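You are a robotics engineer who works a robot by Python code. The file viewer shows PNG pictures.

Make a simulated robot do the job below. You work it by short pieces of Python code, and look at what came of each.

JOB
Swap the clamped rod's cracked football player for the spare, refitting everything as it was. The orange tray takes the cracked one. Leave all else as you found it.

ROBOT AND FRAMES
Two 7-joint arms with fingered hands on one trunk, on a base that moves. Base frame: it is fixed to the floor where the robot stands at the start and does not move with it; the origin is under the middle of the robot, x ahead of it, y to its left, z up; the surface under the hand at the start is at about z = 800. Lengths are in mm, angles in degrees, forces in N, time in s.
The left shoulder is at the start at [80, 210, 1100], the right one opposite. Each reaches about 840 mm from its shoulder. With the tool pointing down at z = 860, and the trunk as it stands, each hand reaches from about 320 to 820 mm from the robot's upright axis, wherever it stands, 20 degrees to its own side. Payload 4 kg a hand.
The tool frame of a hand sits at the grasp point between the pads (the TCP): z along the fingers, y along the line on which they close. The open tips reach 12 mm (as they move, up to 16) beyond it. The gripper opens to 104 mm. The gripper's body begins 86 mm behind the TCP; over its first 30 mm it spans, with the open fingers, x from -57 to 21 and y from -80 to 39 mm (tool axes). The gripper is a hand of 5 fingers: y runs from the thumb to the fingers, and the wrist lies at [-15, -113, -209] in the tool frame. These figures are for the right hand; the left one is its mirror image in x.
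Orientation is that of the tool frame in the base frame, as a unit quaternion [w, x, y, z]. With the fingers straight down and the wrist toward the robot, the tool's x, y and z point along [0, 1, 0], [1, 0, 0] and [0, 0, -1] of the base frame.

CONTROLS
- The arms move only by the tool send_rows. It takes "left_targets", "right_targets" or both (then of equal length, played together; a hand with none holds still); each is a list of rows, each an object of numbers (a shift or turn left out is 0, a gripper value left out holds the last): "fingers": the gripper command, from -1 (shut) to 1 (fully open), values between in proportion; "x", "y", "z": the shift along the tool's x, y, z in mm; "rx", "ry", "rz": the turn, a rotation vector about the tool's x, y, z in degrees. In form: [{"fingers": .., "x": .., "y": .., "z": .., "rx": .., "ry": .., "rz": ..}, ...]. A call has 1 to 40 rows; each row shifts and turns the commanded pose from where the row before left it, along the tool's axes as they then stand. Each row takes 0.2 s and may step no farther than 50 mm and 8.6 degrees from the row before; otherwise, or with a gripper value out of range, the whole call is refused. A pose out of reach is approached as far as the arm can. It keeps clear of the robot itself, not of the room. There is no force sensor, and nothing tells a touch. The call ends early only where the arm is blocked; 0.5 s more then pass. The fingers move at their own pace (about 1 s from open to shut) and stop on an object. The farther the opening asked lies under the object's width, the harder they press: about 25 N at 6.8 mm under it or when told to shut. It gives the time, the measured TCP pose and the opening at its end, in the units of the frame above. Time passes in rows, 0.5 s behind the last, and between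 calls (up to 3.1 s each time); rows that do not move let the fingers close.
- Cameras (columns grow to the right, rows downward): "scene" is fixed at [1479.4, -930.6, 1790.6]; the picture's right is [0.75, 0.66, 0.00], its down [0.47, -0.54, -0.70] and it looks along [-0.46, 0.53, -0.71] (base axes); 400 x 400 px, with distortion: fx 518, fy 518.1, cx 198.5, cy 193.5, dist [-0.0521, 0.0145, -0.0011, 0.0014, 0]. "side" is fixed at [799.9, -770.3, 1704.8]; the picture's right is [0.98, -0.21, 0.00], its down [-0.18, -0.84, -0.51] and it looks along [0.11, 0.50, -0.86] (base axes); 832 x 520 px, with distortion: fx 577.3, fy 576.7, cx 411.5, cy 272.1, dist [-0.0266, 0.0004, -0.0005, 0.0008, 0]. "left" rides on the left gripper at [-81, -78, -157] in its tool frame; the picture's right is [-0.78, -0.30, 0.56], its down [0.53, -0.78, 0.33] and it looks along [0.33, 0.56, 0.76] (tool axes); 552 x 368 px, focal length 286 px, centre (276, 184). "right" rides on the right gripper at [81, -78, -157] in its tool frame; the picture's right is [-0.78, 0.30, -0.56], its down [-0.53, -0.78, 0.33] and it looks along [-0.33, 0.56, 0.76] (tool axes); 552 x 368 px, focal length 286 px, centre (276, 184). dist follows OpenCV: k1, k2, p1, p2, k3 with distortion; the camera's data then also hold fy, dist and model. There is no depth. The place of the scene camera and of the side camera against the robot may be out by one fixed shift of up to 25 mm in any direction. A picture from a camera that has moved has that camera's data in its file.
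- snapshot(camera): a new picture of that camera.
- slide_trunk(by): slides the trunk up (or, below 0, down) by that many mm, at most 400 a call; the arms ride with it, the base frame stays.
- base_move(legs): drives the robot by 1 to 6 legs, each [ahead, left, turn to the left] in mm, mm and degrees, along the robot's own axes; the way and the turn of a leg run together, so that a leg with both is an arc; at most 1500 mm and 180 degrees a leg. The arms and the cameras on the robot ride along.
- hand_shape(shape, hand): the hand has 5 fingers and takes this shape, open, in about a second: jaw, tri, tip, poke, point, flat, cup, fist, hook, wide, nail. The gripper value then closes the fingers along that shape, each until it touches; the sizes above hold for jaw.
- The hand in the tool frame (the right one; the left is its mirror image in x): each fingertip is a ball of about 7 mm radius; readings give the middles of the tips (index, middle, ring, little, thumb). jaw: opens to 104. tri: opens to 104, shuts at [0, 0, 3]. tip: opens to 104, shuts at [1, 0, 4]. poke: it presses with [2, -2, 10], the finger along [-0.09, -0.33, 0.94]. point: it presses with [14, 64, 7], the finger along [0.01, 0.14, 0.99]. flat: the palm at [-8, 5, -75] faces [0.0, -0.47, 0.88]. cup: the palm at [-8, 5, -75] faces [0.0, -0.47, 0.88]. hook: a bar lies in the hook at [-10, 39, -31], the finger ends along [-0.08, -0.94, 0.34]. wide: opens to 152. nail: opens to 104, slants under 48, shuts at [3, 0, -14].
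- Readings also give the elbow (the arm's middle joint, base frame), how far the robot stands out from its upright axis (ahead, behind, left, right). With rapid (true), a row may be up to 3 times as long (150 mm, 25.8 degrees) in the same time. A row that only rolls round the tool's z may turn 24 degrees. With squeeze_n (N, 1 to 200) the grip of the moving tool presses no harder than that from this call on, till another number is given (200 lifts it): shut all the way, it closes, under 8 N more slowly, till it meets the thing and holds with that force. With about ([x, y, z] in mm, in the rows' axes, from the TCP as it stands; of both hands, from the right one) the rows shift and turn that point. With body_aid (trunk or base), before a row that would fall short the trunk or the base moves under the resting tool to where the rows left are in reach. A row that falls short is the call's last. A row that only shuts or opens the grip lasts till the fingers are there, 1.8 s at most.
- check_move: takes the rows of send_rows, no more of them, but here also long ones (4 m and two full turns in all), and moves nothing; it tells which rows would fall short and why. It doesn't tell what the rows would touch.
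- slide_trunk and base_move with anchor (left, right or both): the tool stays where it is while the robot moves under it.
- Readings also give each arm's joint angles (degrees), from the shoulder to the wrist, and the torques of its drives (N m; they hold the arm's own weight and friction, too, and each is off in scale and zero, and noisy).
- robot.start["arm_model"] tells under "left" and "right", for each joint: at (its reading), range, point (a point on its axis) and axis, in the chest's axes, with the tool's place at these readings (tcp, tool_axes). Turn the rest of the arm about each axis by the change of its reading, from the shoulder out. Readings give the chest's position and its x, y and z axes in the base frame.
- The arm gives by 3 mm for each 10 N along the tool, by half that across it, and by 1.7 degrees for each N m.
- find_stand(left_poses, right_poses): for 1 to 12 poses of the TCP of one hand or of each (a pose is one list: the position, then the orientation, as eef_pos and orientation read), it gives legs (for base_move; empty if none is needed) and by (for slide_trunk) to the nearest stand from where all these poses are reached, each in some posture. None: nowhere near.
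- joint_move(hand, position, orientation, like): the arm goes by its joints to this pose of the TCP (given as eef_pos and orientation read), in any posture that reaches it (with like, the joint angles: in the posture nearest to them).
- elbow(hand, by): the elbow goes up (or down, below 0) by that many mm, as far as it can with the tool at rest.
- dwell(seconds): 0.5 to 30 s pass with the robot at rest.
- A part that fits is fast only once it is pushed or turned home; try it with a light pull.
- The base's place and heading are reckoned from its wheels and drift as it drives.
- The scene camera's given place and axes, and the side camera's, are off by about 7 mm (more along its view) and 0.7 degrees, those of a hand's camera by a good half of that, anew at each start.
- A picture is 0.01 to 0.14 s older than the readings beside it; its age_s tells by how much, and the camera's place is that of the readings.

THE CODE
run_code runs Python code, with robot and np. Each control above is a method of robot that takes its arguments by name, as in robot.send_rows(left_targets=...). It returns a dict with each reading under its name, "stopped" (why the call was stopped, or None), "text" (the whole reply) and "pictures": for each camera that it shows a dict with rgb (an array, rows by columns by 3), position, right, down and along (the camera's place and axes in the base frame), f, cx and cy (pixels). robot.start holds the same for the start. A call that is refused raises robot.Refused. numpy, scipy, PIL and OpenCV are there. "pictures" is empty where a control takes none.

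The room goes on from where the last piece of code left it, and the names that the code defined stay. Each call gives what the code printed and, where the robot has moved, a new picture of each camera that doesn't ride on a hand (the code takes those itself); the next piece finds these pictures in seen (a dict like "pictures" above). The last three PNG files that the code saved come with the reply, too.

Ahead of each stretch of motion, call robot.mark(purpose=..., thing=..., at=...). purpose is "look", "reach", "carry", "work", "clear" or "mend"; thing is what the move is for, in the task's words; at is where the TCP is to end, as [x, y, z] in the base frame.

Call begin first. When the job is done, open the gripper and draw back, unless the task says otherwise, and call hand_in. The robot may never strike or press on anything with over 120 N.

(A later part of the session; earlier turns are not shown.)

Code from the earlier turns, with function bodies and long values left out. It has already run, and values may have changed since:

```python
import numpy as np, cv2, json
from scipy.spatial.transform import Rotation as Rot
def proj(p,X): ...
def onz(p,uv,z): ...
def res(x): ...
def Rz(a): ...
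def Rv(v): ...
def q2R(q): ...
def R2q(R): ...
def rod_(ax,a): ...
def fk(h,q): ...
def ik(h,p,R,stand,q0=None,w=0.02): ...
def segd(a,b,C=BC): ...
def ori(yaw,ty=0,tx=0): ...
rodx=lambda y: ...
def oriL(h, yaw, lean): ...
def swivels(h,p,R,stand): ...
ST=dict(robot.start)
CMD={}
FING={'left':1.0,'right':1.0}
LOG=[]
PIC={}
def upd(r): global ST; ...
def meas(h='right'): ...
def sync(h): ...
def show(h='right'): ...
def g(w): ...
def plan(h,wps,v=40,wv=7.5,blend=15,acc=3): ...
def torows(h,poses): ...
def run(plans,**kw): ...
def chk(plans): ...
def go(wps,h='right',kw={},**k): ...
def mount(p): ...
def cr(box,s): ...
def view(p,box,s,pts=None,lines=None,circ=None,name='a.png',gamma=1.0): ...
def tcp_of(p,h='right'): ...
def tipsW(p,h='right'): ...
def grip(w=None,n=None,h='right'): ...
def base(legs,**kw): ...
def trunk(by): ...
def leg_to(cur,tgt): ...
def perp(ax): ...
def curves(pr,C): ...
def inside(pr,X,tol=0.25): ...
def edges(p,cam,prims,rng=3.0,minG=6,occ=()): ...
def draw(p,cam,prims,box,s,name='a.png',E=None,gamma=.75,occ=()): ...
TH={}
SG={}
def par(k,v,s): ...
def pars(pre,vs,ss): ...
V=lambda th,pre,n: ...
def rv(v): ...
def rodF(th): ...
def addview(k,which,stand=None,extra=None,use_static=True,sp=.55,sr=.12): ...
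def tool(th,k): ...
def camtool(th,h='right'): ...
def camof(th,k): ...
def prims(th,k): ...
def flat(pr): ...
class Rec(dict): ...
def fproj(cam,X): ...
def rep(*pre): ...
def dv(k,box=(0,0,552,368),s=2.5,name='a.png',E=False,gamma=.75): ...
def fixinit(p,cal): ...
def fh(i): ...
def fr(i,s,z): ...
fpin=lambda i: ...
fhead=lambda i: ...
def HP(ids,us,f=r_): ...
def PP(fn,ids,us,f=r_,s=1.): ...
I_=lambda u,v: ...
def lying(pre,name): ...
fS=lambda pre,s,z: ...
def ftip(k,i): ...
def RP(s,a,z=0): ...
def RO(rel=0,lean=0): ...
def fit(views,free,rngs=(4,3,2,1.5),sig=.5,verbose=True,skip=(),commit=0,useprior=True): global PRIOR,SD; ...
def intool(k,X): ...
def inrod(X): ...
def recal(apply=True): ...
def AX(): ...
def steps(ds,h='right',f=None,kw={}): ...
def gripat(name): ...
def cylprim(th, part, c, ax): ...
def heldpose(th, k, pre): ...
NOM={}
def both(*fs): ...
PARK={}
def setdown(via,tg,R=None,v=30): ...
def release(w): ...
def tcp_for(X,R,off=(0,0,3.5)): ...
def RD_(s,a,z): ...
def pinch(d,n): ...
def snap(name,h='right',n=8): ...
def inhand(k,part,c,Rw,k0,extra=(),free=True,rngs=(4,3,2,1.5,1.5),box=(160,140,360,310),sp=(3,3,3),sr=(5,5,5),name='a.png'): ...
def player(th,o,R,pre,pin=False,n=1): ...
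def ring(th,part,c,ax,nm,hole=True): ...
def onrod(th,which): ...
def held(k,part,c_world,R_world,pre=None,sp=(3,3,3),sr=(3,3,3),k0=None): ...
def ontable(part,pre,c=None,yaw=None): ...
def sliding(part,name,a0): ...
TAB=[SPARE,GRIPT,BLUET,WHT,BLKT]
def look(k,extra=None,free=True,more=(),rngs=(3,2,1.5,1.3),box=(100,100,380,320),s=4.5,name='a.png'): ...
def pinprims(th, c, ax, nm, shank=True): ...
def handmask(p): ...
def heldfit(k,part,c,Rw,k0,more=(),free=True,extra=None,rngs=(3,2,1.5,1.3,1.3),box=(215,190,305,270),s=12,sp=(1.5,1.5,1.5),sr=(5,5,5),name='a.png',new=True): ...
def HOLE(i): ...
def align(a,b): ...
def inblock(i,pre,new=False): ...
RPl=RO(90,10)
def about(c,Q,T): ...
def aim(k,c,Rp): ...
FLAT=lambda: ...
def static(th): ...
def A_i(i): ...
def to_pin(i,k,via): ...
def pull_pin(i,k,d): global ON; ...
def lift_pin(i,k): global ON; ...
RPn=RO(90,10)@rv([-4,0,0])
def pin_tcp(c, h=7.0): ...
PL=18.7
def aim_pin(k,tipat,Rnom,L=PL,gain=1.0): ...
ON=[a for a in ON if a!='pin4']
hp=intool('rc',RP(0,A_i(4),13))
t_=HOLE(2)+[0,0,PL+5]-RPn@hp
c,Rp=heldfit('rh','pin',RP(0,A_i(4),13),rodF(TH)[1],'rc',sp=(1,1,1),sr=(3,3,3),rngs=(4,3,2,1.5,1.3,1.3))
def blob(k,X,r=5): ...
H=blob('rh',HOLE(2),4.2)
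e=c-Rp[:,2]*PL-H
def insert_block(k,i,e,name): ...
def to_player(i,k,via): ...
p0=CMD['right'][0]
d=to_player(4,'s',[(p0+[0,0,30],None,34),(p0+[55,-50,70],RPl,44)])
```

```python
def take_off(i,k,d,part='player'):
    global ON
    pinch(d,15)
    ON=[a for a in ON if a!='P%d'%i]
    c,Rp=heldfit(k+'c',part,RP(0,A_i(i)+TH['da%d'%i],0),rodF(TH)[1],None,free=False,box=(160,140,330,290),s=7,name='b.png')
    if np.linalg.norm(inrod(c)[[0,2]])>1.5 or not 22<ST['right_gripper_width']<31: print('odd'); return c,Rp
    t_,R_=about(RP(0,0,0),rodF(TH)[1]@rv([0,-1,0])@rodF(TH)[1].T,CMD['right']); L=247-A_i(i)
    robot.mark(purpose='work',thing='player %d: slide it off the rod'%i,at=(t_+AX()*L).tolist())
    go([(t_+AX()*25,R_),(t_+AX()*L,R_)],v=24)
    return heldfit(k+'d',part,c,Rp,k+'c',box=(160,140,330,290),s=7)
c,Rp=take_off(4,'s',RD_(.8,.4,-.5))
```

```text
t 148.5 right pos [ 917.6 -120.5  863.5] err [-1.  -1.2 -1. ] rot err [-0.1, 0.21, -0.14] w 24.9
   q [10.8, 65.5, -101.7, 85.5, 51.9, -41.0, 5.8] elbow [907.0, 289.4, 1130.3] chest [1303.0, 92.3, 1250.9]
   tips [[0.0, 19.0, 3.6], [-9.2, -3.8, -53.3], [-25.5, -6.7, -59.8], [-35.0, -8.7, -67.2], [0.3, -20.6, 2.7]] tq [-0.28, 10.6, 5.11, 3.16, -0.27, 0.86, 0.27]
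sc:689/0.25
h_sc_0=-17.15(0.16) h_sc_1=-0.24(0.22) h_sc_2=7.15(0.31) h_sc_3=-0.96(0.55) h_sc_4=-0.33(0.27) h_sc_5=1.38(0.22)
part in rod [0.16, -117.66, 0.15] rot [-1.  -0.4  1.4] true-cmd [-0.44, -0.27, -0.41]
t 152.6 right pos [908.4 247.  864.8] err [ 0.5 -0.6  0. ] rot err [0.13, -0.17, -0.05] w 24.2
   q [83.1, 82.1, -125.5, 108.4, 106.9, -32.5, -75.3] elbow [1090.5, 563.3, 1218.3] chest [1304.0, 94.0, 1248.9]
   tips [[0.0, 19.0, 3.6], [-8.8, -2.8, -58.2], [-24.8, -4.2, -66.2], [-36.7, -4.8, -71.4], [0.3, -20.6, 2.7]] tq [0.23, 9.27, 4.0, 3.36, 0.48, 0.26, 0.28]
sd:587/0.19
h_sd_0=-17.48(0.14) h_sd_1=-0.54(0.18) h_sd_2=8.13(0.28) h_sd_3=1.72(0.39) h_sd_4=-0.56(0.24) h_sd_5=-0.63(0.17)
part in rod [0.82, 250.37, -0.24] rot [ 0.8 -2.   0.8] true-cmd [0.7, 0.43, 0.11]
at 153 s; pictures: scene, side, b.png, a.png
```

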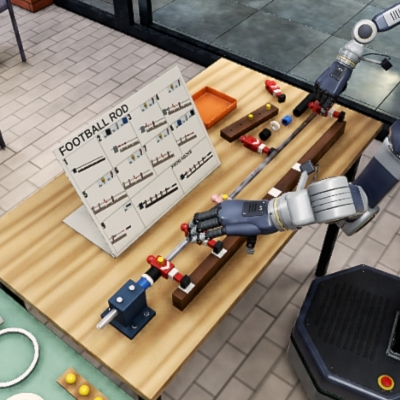

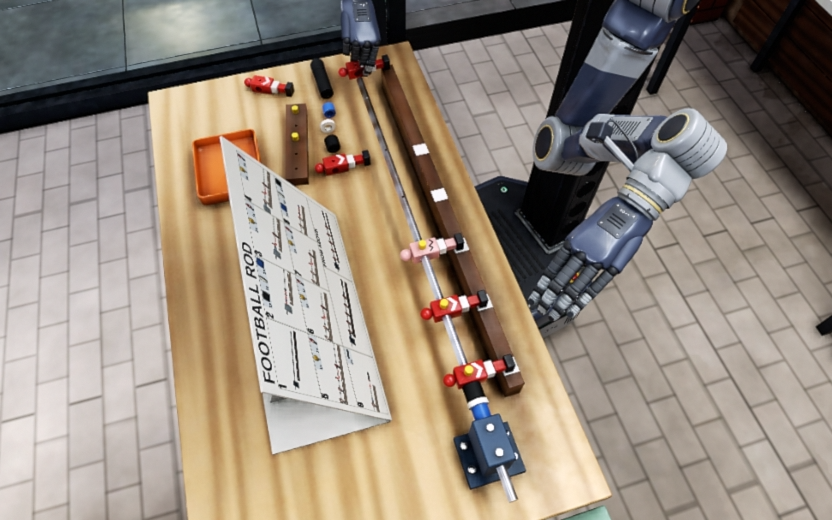

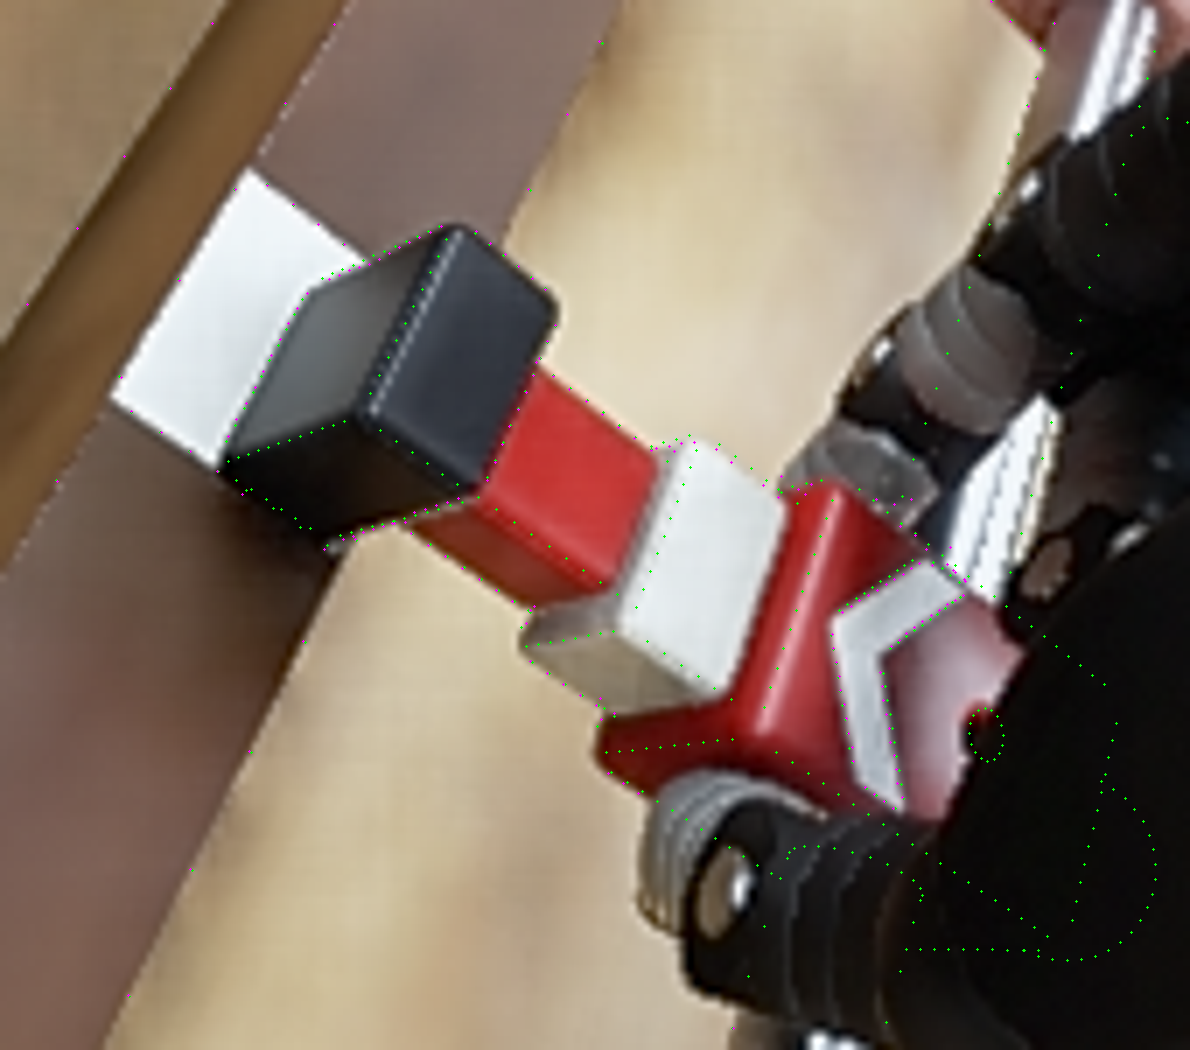

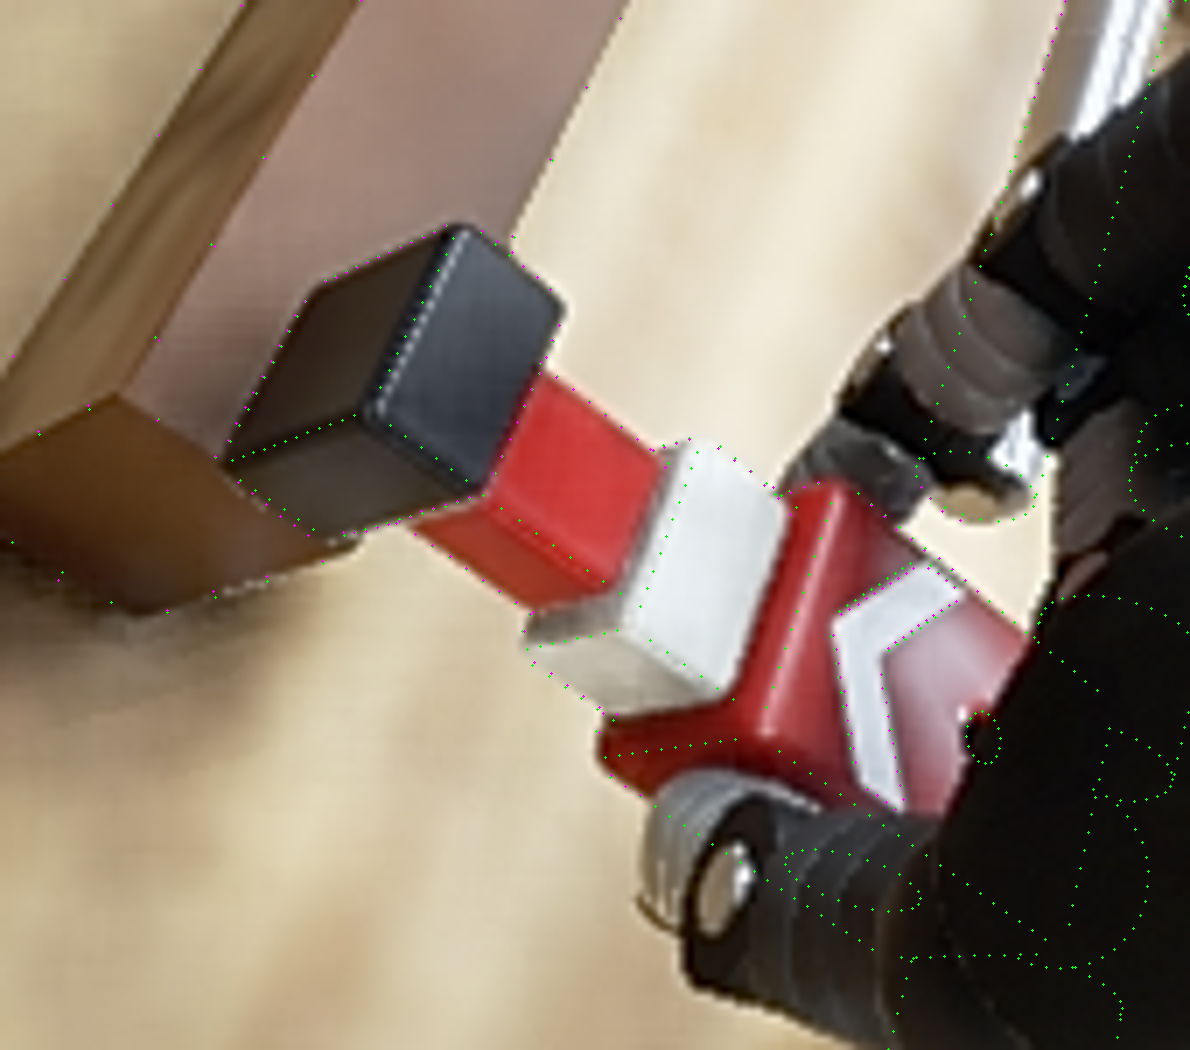

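```python
t_,R_=aim('sd',[798,-26,TH['tab']+TH['tz']+.2],rodF(TH)[1]@rv([0.6,-0.3,0]))
robot.mark(purpose='carry',thing='player 4',at=t_.tolist())
p0=CMD['right'][0]
setdown([(p0+[-25,0,35],R_),([t_[0]+5,160,900],R_),(t_+[0,4,62],R_)],t_,R_,v=42)
PARK['P4']=[CMD['right'][0].copy(),CMD['right'][1].copy()]
c,Rp=heldfit('se','player',c,Rp,'sd',free=False,box=(160,140,330,290),s=7,name=None)
p,R=CMD['right']; run({'right':[(p,R,g(25)),(p,R,g(31)),(p,R,g(38))]}); show()
pars('S4',[798,-26,TH['ryaw']],[3,3,3]); P4T=lying('S4','S4'); TAB.append(P4T)
look('sf',more=('S4*','ha4'),box=(0,0,552,368),s=2.5)
```

```text
t 155.9 right pos [816.7 -26.9 818.6] err [ 0.  -0.6  0.7] rot err [-0.03, 0.0, 0.02] w 24.1
   q [19.4, 79.6, -125.2, 76.5, 91.9, -15.0, -24.2] elbow [886.2, 327.2, 1205.7] chest [1303.3, 92.7, 1247.7]
   tips [[0.0, 19.0, 3.6], [-8.8, -2.8, -58.2], [-24.8, -4.2, -66.2], [-36.7, -4.8, -71.4], [0.3, -20.6, 2.7]] tq [-0.49, 12.81, 4.49, 0.96, -0.01, 0.87, 0.28]
se:469/0.25
h_se_0=-18.09(0.26) h_se_1=-0.41(0.23) h_se_2=8.70(0.37) h_se_3=0.35(0.44) h_se_4=0.45(0.31) h_se_5=-0.28(0.23)
part in rod [-100.59, -21.01, -46.19] rot [ 0.8  0.3 -0.2] true-cmd [-0.77, 0.07, 0.92]
t 157.4 right pos [816.6 -26.8 818.9] err [-0.1 -0.5  1. ] rot err [-0.03, 0.13, 0.02] w 37.5
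   q [19.4, 79.6, -125.2, 76.5, 91.9, -15.0, -24.2] elbow [886.2, 327.2, 1205.7] chest [1303.5, 92.7, 1247.8]
   tips [[0.0, 26.1, 4.1], [-9.1, -4.0, -47.6], [-25.1, -7.8, -59.6], [-36.6, -8.2, -62.7], [-0.8, -27.2, 2.6]] tq [-0.43, 12.5, 4.53, 0.83, 0.0, 0.85, 0.24]
sf:432/0.22
sf pinch in rod [-81.85, -21.62, -44.02] true-cmd [-0.77, 0.1, 1.39] [-0.2, 0.1, 0.1]
ha4=-0.32(0.27) S40=796.50(0.09) S41=-25.82(0.12) S42=1.65(0.15)
at 157 s; pictures: scene, side, a.png
```

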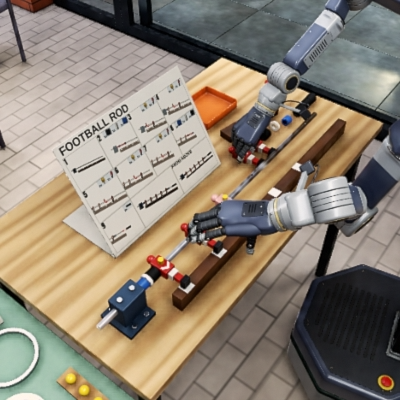

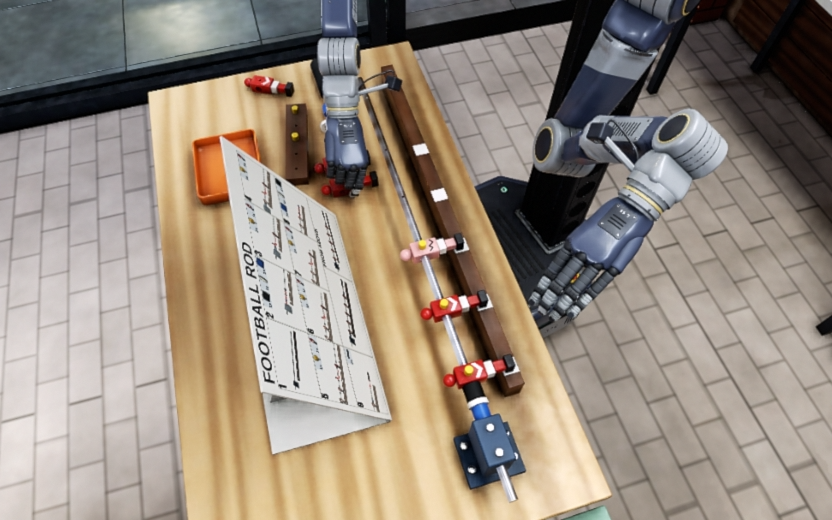

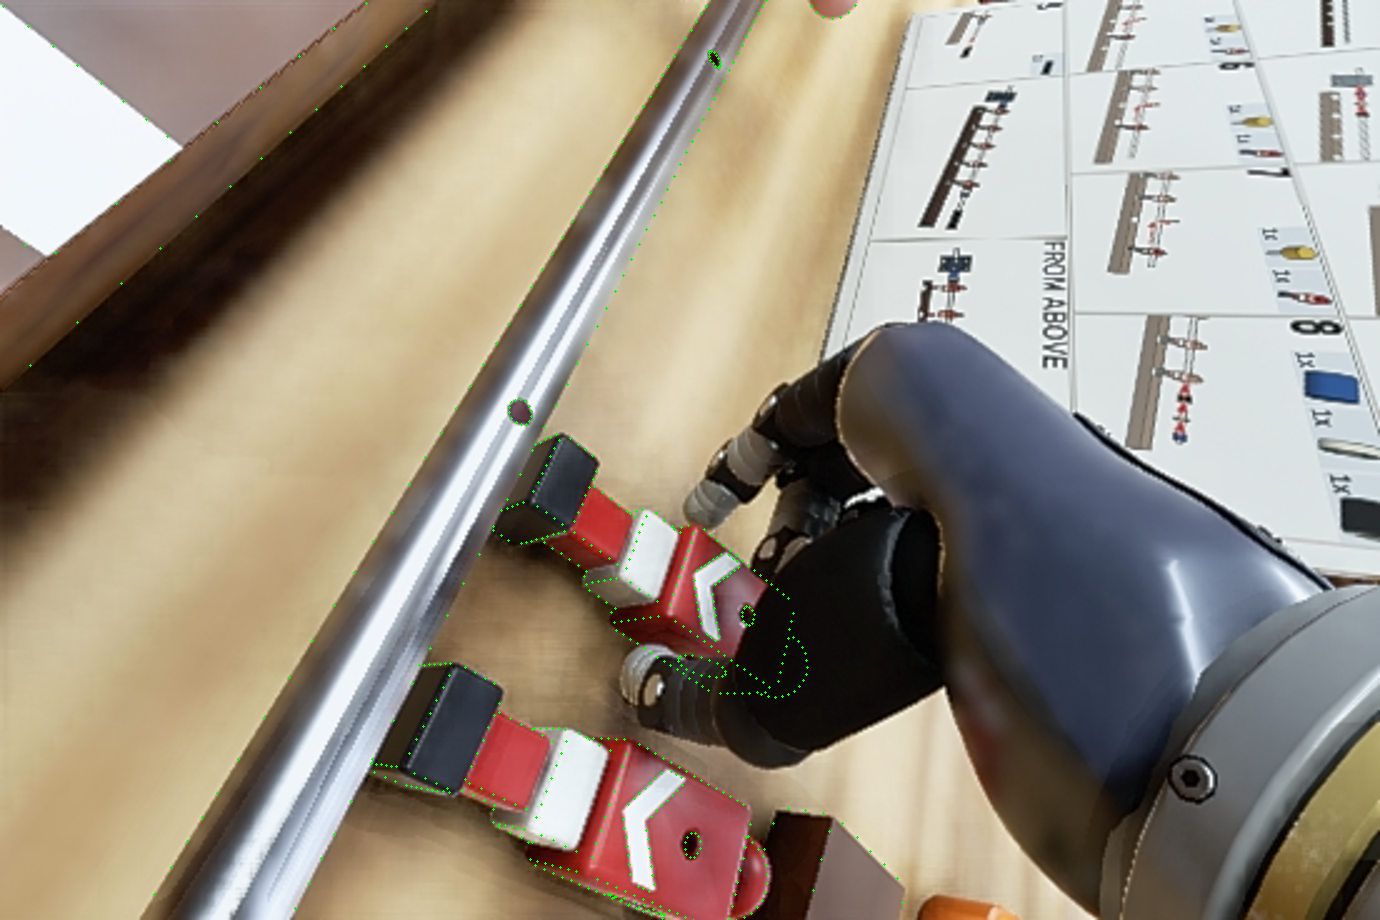

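```python
def to_pinhead(c,k,via,more=(),thing='pin'):
    tg=pin_tcp(c); robot.mark(purpose='reach',thing=thing,at=tg.tolist())
    go(via+[(tg+[0,3,38],RPn,26),(tg+[0,0,10],RPn,24)],v=38)
    look(k+'a',more=more,name='b.png',box=(200,160,340,290),s=7)
p0=CMD['right'][0]
to_pinhead(RP(0,A_i(3),12.9),'t',[(p0+[0,0,40],None,38),(p0+[20,-20,95],RPl,34)],more=('da3','dr3'),thing='pin of the cracked player')
d=pin_tcp(RP(0,A_i(3)+TH['da3'],12.9),6.7)-tool(TH,'ta')[0]; print(d)
go([(CMD['right'][0]+d,None)],v=6)
look('tb',more=('da3','dr3'),box=(200,160,340,290),s=7)
t,R=tool(TH,'tb'); print('tips in rod',[inrod(t+R@PIC['tb']['tips'][i])-[0,A_i(3),0] for i in(0,4)])
```

```text
t 160.1 right pos [ 904.4 -243.   891.5] err [ 0.9 -1.4 -1.6] rot err [0.21, 0.16, -0.18] w 20.0
   q [-15.2, 84.9, -117.8, 61.6, 82.7, -22.5, 6.8] elbow [906.8, 153.1, 1232.9] chest [1303.3, 93.3, 1249.0]
   tips [[0.0, 19.0, 4.9], [-8.2, -3.7, -47.7], [-24.5, -7.3, -55.2], [-37.3, -8.2, -61.1], [0.3, -20.1, 3.2]] tq [-0.03, 15.48, 4.72, -0.37, -0.24, 0.8, 0.31]
ta:610/0.22
ta pinch in rod [0.14, -239.97, 28.45] true-cmd [0.59, -0.28, -1.3] [0.19, 0.17, -0.19]
da3=0.27(0.11) dr3=0.01(0.17)
[-0.6  0.5 -9. ]
t 162.1 right pos [ 903.7 -240.7  884.8] err [0.8 0.4 0.7] rot err [0.09, 0.16, -0.28] w 20.0
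   q [-15.0, 83.9, -118.0, 61.2, 81.7, -21.9, 7.1] elbow [909.1, 153.2, 1226.5] chest [1303.2, 93.2, 1249.2]
   tips [[0.0, 19.0, 4.9], [-8.2, -3.7, -47.7], [-24.5, -7.3, -55.2], [-37.3, -8.2, -61.1], [0.3, -20.1, 3.2]] tq [-0.04, 15.69, 4.24, -0.03, -0.09, 0.92, 0.24]
tb:607/0.21
tb pinch in rod [-0.57, -238.16, 21.18] true-cmd [0.46, 0.99, 0.43] [0.13, 0.19, -0.24]
da3=0.28(0.11) dr3=0.02(0.17)
tips in rod [array([ -0.7, -17.2,  21.1]), array([-0.4, 21.9, 20.1])]
at 162 s; pictures: scene, side, b.png, a.png
```

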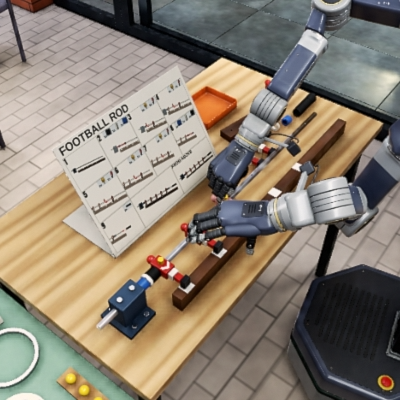

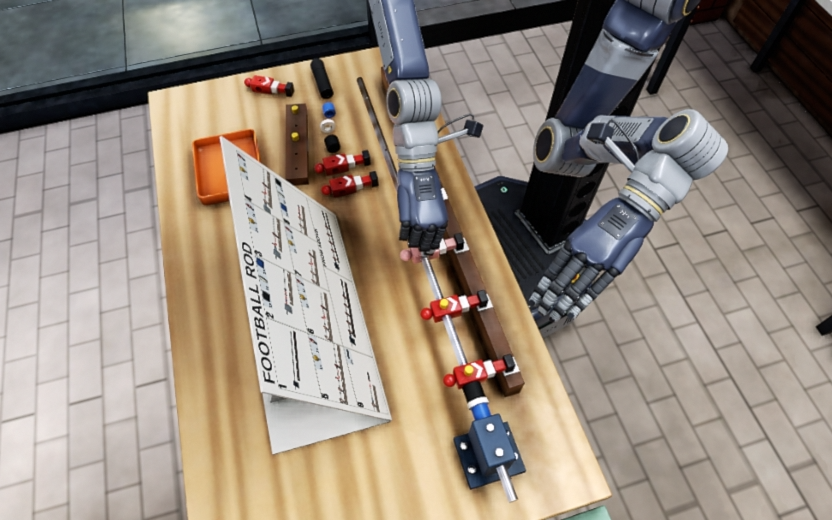

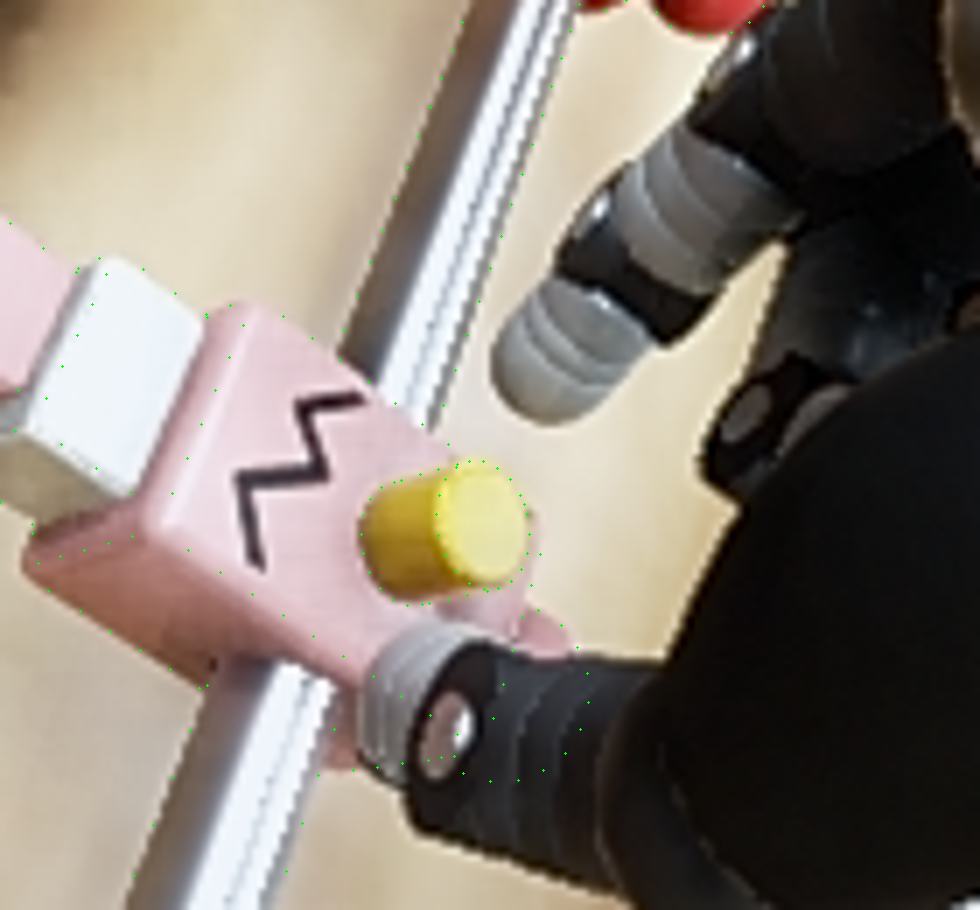

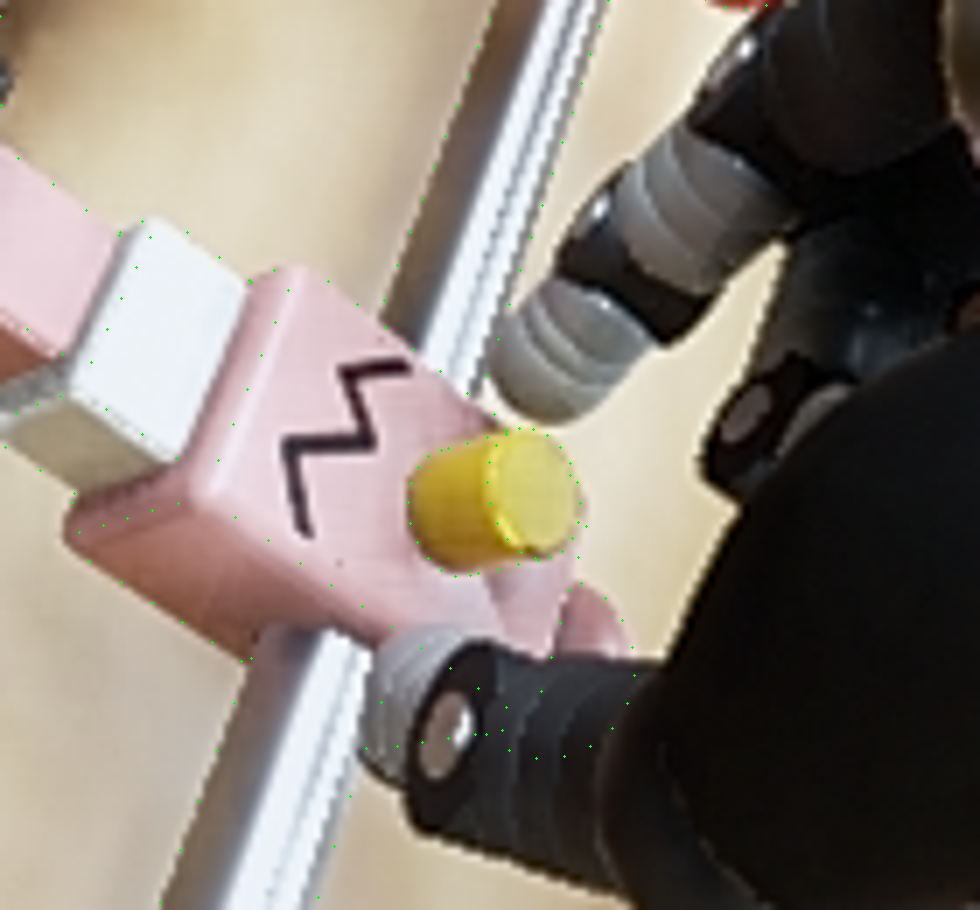

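```python
import inspect
print(PARK); print(CMD['right'],FING); show()
```

```text
{'grip': [array([813. , 286. , 818.1]), array([[ 0., -1.,  0.],
       [-1., -0.,  0.],
       [ 0., -0., -1.]])], 'blue': [array([811. , 192. , 815.8]), array([[ 0. , -1. , -0. ],
       [-1. , -0. ,  0.2],
       [-0.2,  0. , -1. ]])], 'white': [array([808. , 143. , 818.8]), array([[ 0. , -1. , -0. ],
       [-1. , -0. ,  0.2],
       [-0.2,  0. , -1. ]])], 'black': [array([806. ,  92. , 818.1]), array([[ 0. , -1. , -0. ],
       [-1. , -0. ,  0.2],
       [-0.2,  0. , -1. ]])], 'pin5': [array([742.7, 194.9, 837.7]), array([[ 1. ,  0. , -0.2],
       [ 0. , -1. , -0.1],
       [-0.2,  0.1, -1. ]])], 'P5': [array([814. ,  35.1, 817.1]), array([[ 1. ,  0. , -0.2],
       [ 0. , -1. , -0. ],
       [-0.2,  0. , -1. ]])], 'P4': [array([816.7, -26.3, 817.9]), array([[ 1. ,  0. , -0.2],
       [ 0. , -1. , -0. ],
       [-0.2,  0. , -1. ]])]}
[array([ 902.9, -241.1,  884.1]), array([[ 1. ,  0. , -0.2],
       [ 0. , -1. , -0.1],
       [-0.2,  0.1, -1. ]])] {'left': 1.0, 'right': -0.5384615384615384}
t 162.1 right pos [ 903.7 -240.7  884.8] err [0.8 0.4 0.7] rot err [0.09, 0.16, -0.28] w 20.0
   q [-15.0, 83.9, -118.0, 61.2, 81.7, -21.9, 7.1] elbow [909.1, 153.2, 1226.5] chest [1303.2, 93.2, 1249.2]
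   tips [[0.0, 19.0, 4.9], [-8.2, -3.7, -47.7], [-24.5, -7.3, -55.2], [-37.3, -8.2, -61.1], [0.3, -20.1, 3.2]] tq [-0.04, 15.69, 4.24, -0.03, -0.09, 0.92, 0.24]
at 162 s; pictures: none, as the robot has not moved
```

```python
d=RD_(0.1,-1.2,-1.4)
robot.mark(purpose='reach',thing="cracked player's pin",at=(CMD['right'][0]+d).tolist())
steps([d]); grip(None,25)
robot.mark(purpose='work',thing="cracked player's pin: pull it out",at=(CMD['right'][0]+[0,0,10]).tolist())
steps([[0,0,1],[0,0,1.5],[0,0,2],[0,0,2.5],[0,0,3]])
p=snap('tc'); view(p,(200,160,340,290),7,name='a.png',gamma=.7)
```

```text
t 162.7 right pos [ 904.1 -242.7  882.6] err [ 1.1 -0.4 -0.1] rot err [0.33, 0.17, -0.19] w 20.0
   q [-15.2, 83.7, -117.9, 60.9, 81.9, -21.9, 6.7] elbow [906.1, 152.7, 1226.3] chest [1303.1, 93.2, 1249.1]
   tips [[0.0, 19.0, 4.9], [-8.2, -3.7, -47.7], [-24.5, -7.3, -55.2], [-37.3, -8.2, -61.1], [0.3, -20.1, 3.2]] tq [-0.53, 14.79, 4.77, -0.79, -0.04, 0.84, 0.23]
t 163.6 right pos [ 902.6 -242.9  884.6] err [-0.5 -0.6  1.9] rot err [0.1, 0.28, -0.17] w 10.0
   q [-15.2, 83.9, -117.8, 60.9, 81.9, -22.0, 6.9] elbow [907.8, 152.3, 1224.5] chest [1303.4, 93.1, 1249.2]
   tips [[1.3, 8.8, 4.1], [-7.8, -3.9, -48.6], [-25.0, -7.0, -57.8], [-35.6, -8.0, -64.0], [-0.6, -12.0, 2.3]] tq [-0.52, 13.86, 3.32, 0.58, 0.07, 0.68, 0.31]
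t 165.3 right pos [ 902.7 -242.7  894.2] err [-0.3 -0.4  1.5] rot err [0.09, 0.16, -0.28] w 7.1
   q [-14.9, 84.7, -118.0, 61.6, 82.5, -22.0, 6.8] elbow [908.8, 152.8, 1233.7] chest [1302.9, 92.7, 1251.9]
   tips [[1.3, 8.8, 4.1], [-7.5, -1.7, -58.0], [-24.4, -5.6, -64.6], [-36.9, -6.3, -70.8], [-1.4, -10.7, 2.5]] tq [-0.01, 15.09, 4.53, -0.81, -0.01, 0.61, 0.2]
at 165 s; pictures: scene, side, a.png
```

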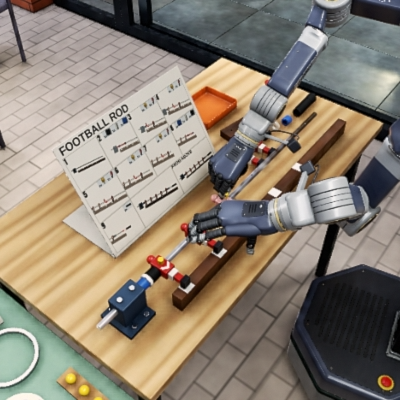

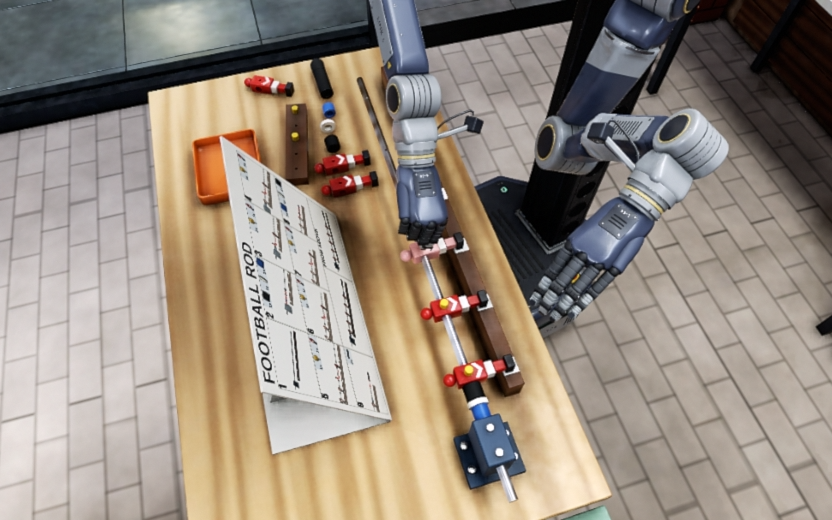

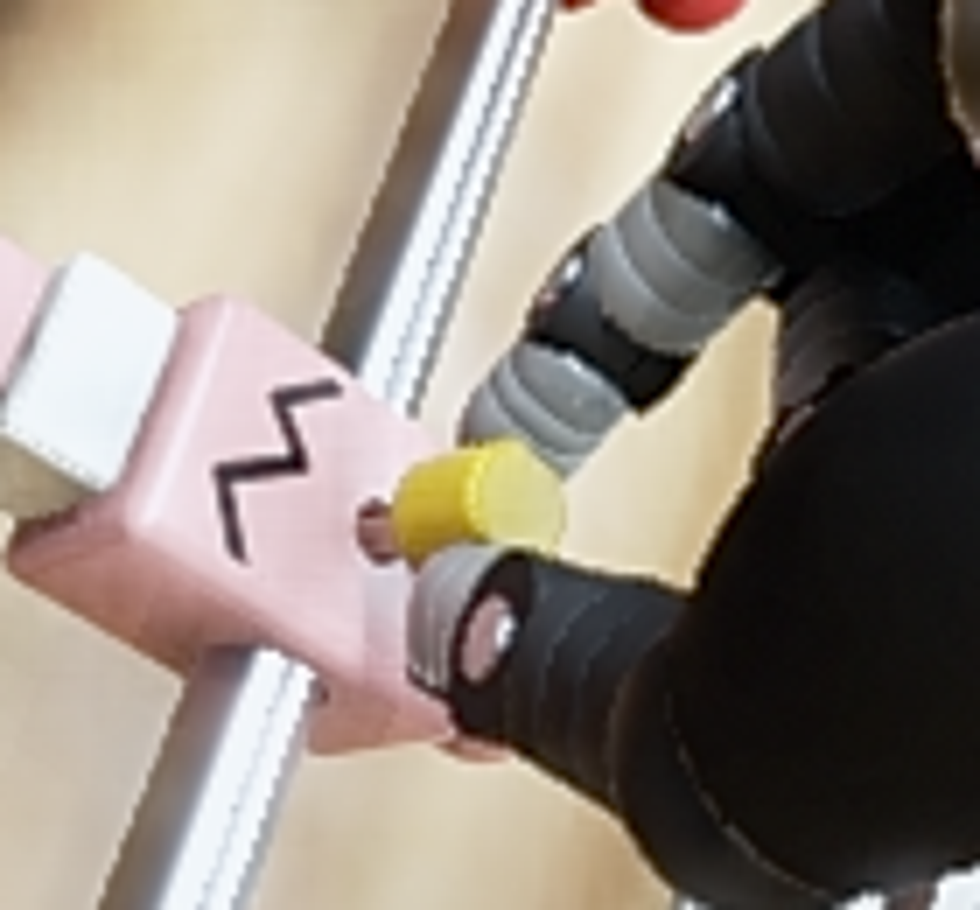

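```python
for r in LOG[-60:]:
    if r['right_gripper_width']<14: print(r['t'],r['right_gripper_width'],r['right_fingertips'][0],r['right_fingertips'][4],np.round(inrod(r['right_eef_pos']),1))
ON=[a for a in ON if a!='pin3']
c,Rp=heldfit('tc','pin',RP(0,-240,22.5),rodF(TH)[1],None,free=False,new=False,sp=(2,2,2.5),sr=(4,4,4),box=(215,190,305,270),s=12)
print(intool('tc',c))
```

```text
106.4 13.9 [1.8, 12.3, 3.0] [1.5, -10.1, 1.7] [-148.7  197.2   -3.5]
107.4 13.9 [1.8, 12.3, 3.0] [1.5, -10.1, 1.7] [-148.4  201.7  -10.4]
108.5 13.9 [1.8, 12.3, 3.0] [1.5, -10.1, 1.7] [-147.3  202.1  -21.4]
130.1 7.2 [0.1, 12.0, 4.7] [-1.9, -11.3, 1.7] [   0.  -122.    23.6]
132.0 0.0 [2.0, 4.2, 4.5] [-0.4, -6.7, 3.2] [   0.3 -120.7   56.5]
135.5 11.1 [1.2, 8.7, 3.1] [-0.3, -11.5, 2.5] [   1.6 -120.1   24.4]
137.0 10.2 [1.2, 8.7, 3.1] [-0.3, -11.5, 2.5] [   1.3 -120.9   32.1]
139.8 10.3 [1.2, 8.7, 3.1] [-0.3, -11.5, 2.5] [-161.3  122.4   -3.6]
141.6 10.3 [1.3, 9.7, 2.9] [-1.2, -10.9, 2.2] [-162.4  122.8  -24.9]
163.6 10.0 [1.3, 8.8, 4.1] [-0.6, -12.0, 2.3] [  -0.8 -240.7   24.7]
165.3 7.1 [1.3, 8.8, 4.1] [-1.4, -10.7, 2.5] [  -0.7 -240.5   34.3]
tc:638/0.25
h_tc_0=3.22(0.62) h_tc_1=-1.28(0.68) h_tc_2=11.02(1.27) h_tc_3=-0.77(1.04) h_tc_4=2.49(0.91) h_tc_5=0.00(4.00)
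part in rod [0.67, -238.61, 22.57] rot [-0.8  2.6  0. ] true-cmd [-0.21, 0.99, 1.26]
[ 3.2 -1.3 11. ]
at 165 s; pictures: a.png
```

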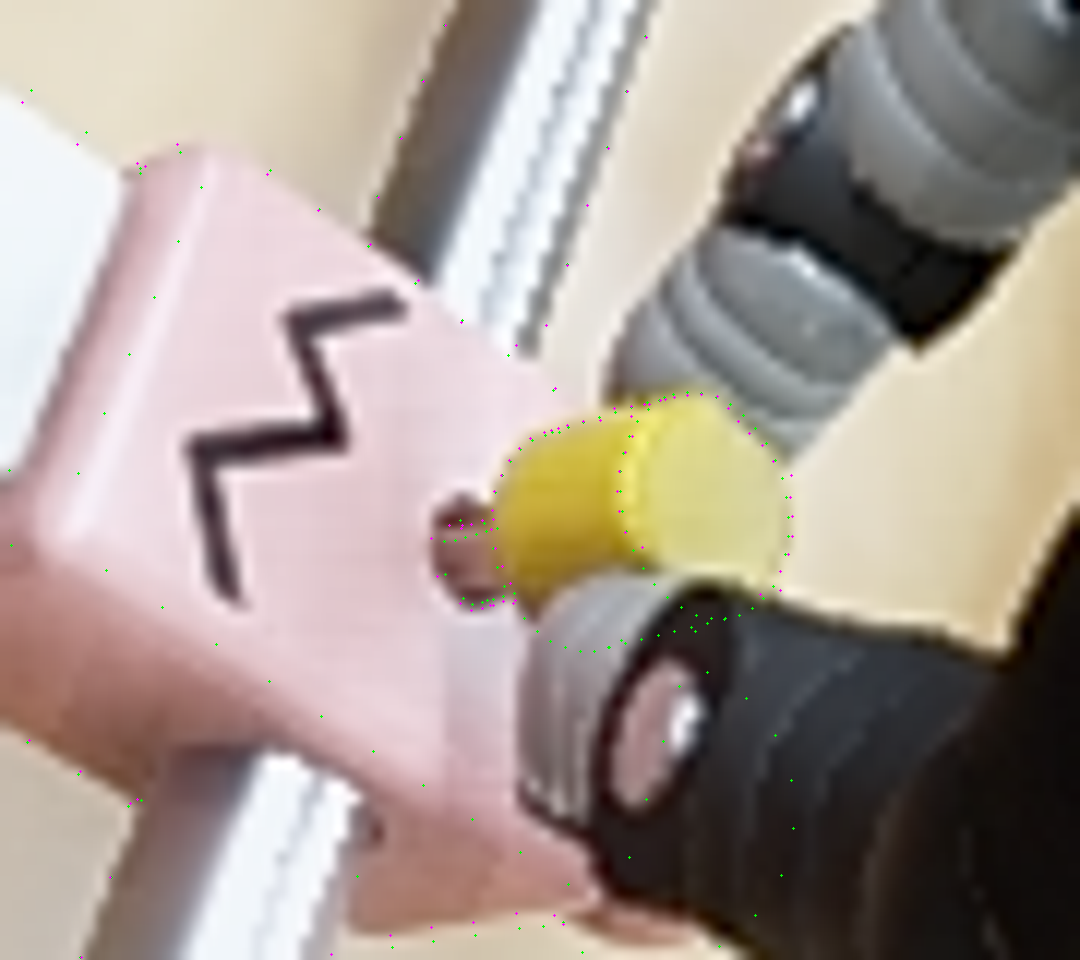

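```python
print(HOLE(0),HOLE(1),HOLE(2))
tg,Rt=aim_pin('tc',HOLE(0)+[0,0,4.5],RPn,gain=.7); print(tg,np.degrees(Rot.from_matrix(Rt@RPn.T).as_rotvec()))
p0=CMD['right'][0]
pl=plan('right',[(p0+[0,0,26],None),(np.array([865,-70,915.]),None),(tg+[12,-4,36],Rt),(tg+[0,0,14],Rt),(tg,Rt)],v=36)
pre=[(p0+[0,0,3.5],RPn,None),(p0+[0,0,8],RPn,None)]
chk({'right':pl})
```

```text
[718.1  34.5 821.9] [724.2  74.1 821.9] [730.3 113.6 821.9]
[716.8  33.9 856.5] [ 0.6 -1.5 -0. ]
check: every row is in reach
right fingertips at the last pose, as now bent (base frame): [[717.0, 25.0, 853.0], [717.0, 40.0, 915.0], [701.0, 43.0, 924.0], [690.0, 44.0, 932.0], [715.0, 45.0, 854.0]]
at 165 s; pictures: scene, side
```

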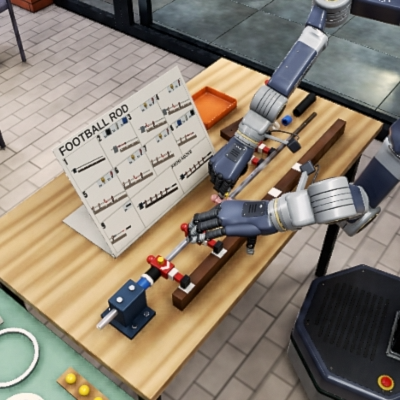

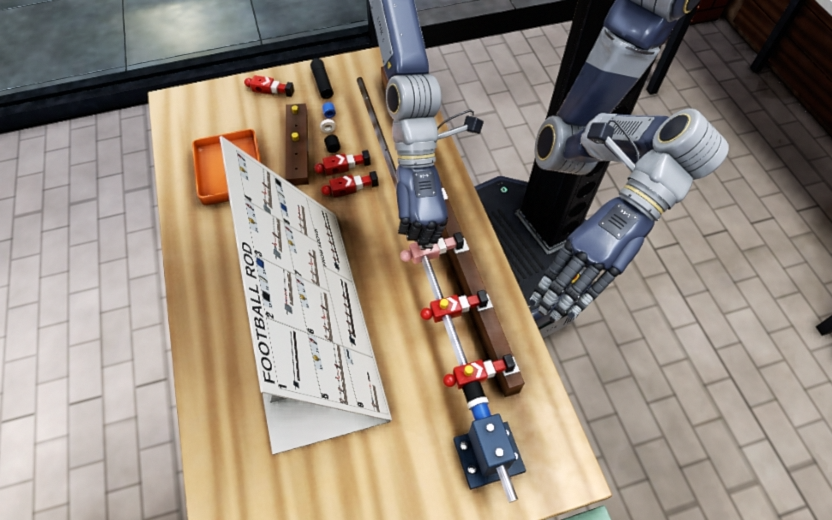

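```python
robot.mark(purpose='carry',thing="cracked player's pin: park it in the block",at=(tg-[0,0,21]).tolist())
p0=CMD['right'][0]
pre=[(p0+[0,0,3.5],RPn,None),(p0+[0,0,8],RPn,None),(p0+[0,0,15],RPn,None)]
sv=[CMD['right'][0].copy(),CMD['right'][1].copy()]; CMD['right']=[pre[-1][0],RPn]
pl=plan('right',[(p0+[-2,6,30],None),(np.array([865,-70,915.]),None),(tg+[12,-4,36],Rt),(tg+[0,0,14],Rt),(tg,Rt)],v=36)
CMD['right']=sv
run({'right':pre+pl}); show()
c2,R2=heldfit('td','pin',c,Rp,'tc',sp=(1,1,1),sr=(3,3,3))
tip=c2-R2[:,2]*PL; print('tip-hole',tip-HOLE(0))
```

```text
t 169.5 right pos [717.2  34.7 855.9] err [ 0.4  0.8 -0.6] rot err [-0.07, 0.5, -0.28] w 7.1
   q [30.2, 71.2, -102.7, 59.8, 114.9, -39.6, -69.5] elbow [912.0, 380.5, 1159.9] chest [1303.2, 93.2, 1251.2]
   tips [[0.6, 8.9, 2.5], [-7.5, -1.7, -58.0], [-24.7, -4.1, -65.6], [-36.9, -6.3, -70.8], [-1.4, -10.7, 2.5]] tq [-0.57, 14.24, 4.98, 1.61, 0.5, 0.46, 0.28]
td:703/0.39
h_td_0=3.08(0.36) h_td_1=-1.18(0.39) h_td_2=11.04(0.73) h_td_3=-0.97(0.79) h_td_4=-0.19(0.85) h_td_5=0.00(3.00)
part in rod [-176.48, 42.33, -15.05] rot [-1.4  1.   0.1] true-cmd [0.72, 0.52, -0.27]
tip-hole [ 0.4 -0.   4.2]
at 170 s; pictures: scene, side, a.png
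```

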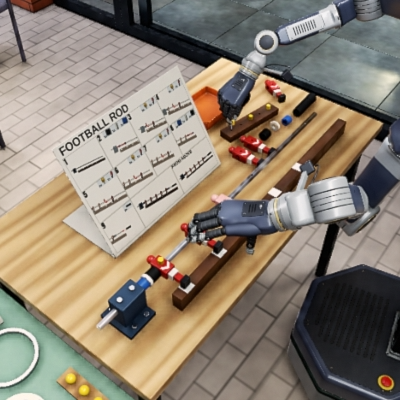

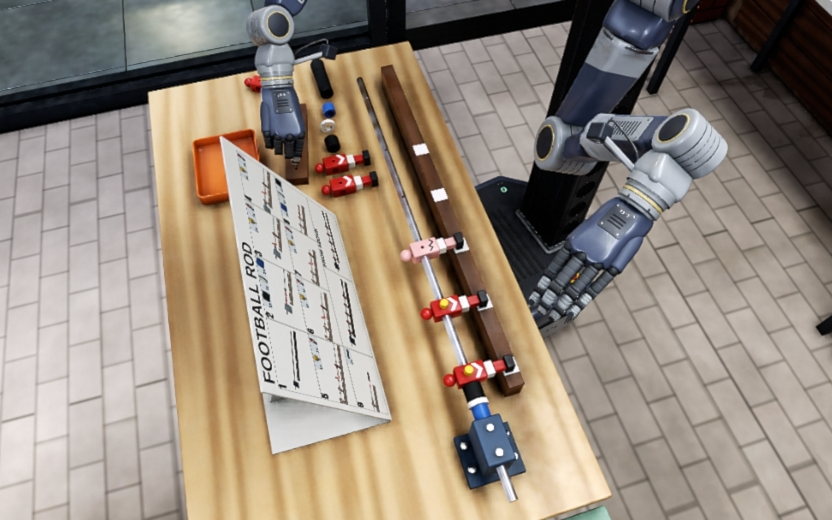

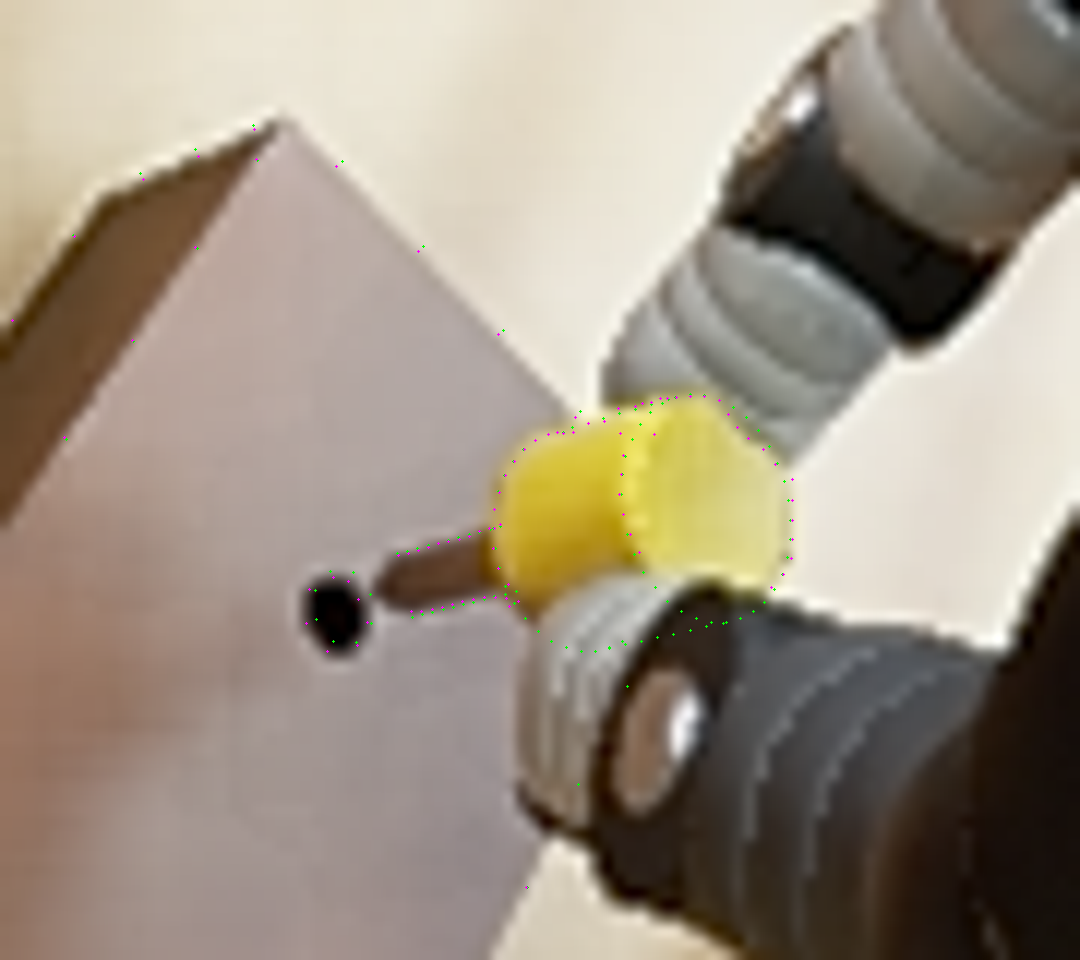

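```python
hb=blob('td',HOLE(0)); print(hb-HOLE(0)); e=tip-hb; print(e)
if np.linalg.norm(e[:2])<1.6: insert_block('td',0,e,'Q3')
```

```text
[-0.   0.5  0. ]
[ 0.4 -0.5  4.2]
t 171.4 right pos [714.7  34.1 835.8] err [-1.7 -0.3  0.2] rot err [-0.07, 0.5, -0.28] w 7.1
   q [29.2, 68.2, -101.7, 56.5, 114.6, -39.5, -72.5] elbow [915.8, 374.0, 1143.1] chest [1303.2, 93.2, 1251.2]
   tips [[0.6, 8.9, 2.5], [-7.5, -1.7, -58.0], [-24.7, -4.1, -65.6], [-36.9, -6.3, -70.8], [-1.4, -10.7, 2.5]] tq [-0.64, 13.49, 4.78, 1.9, 0.54, 0.43, 0.23]
tdi:659/0.37
h_tdi_0=3.17(0.37) h_tdi_1=-1.00(0.42) h_tdi_2=11.24(0.73) h_tdi_3=0.39(1.17) h_tdi_4=-0.46(0.89) h_tdi_5=-0.00(3.00)
part in rod [-178.09, 42.78, -35.28] rot [-1.   0.5  0. ] true-cmd [-0.53, 0.67, 0.62]
head-hole [-0.9  0.9  2.7]
t 173.3 right pos [714.7  34.1 835.8] err [-1.7 -0.3  0.2] rot err [-0.07, 0.5, -0.28] w 27.8
   q [29.2, 68.2, -101.7, 56.5, 114.6, -39.5, -72.5] elbow [914.0, 378.1, 1142.6] chest [1303.2, 93.2, 1251.2]
   tips [[-0.2, 20.0, 3.6], [-9.1, -4.9, -47.2], [-24.9, -7.6, -56.9], [-35.8, -9.3, -64.0], [0.3, -21.5, 3.0]] tq [-0.06, 14.01, 4.6, 1.91, 0.48, 0.42, 0.26]
tdj:680/0.35
tdj pinch in rod [-179.95, 42.22, -27.2] true-cmd [-0.46, 0.61, 0.52] [-0.2, 0.32, -0.28]
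Q30=0.19(0.21) Q31=-0.17(0.20) Q32=-1.10(0.32)
at 173 s; pictures: scene, side, b.png, a.png
```

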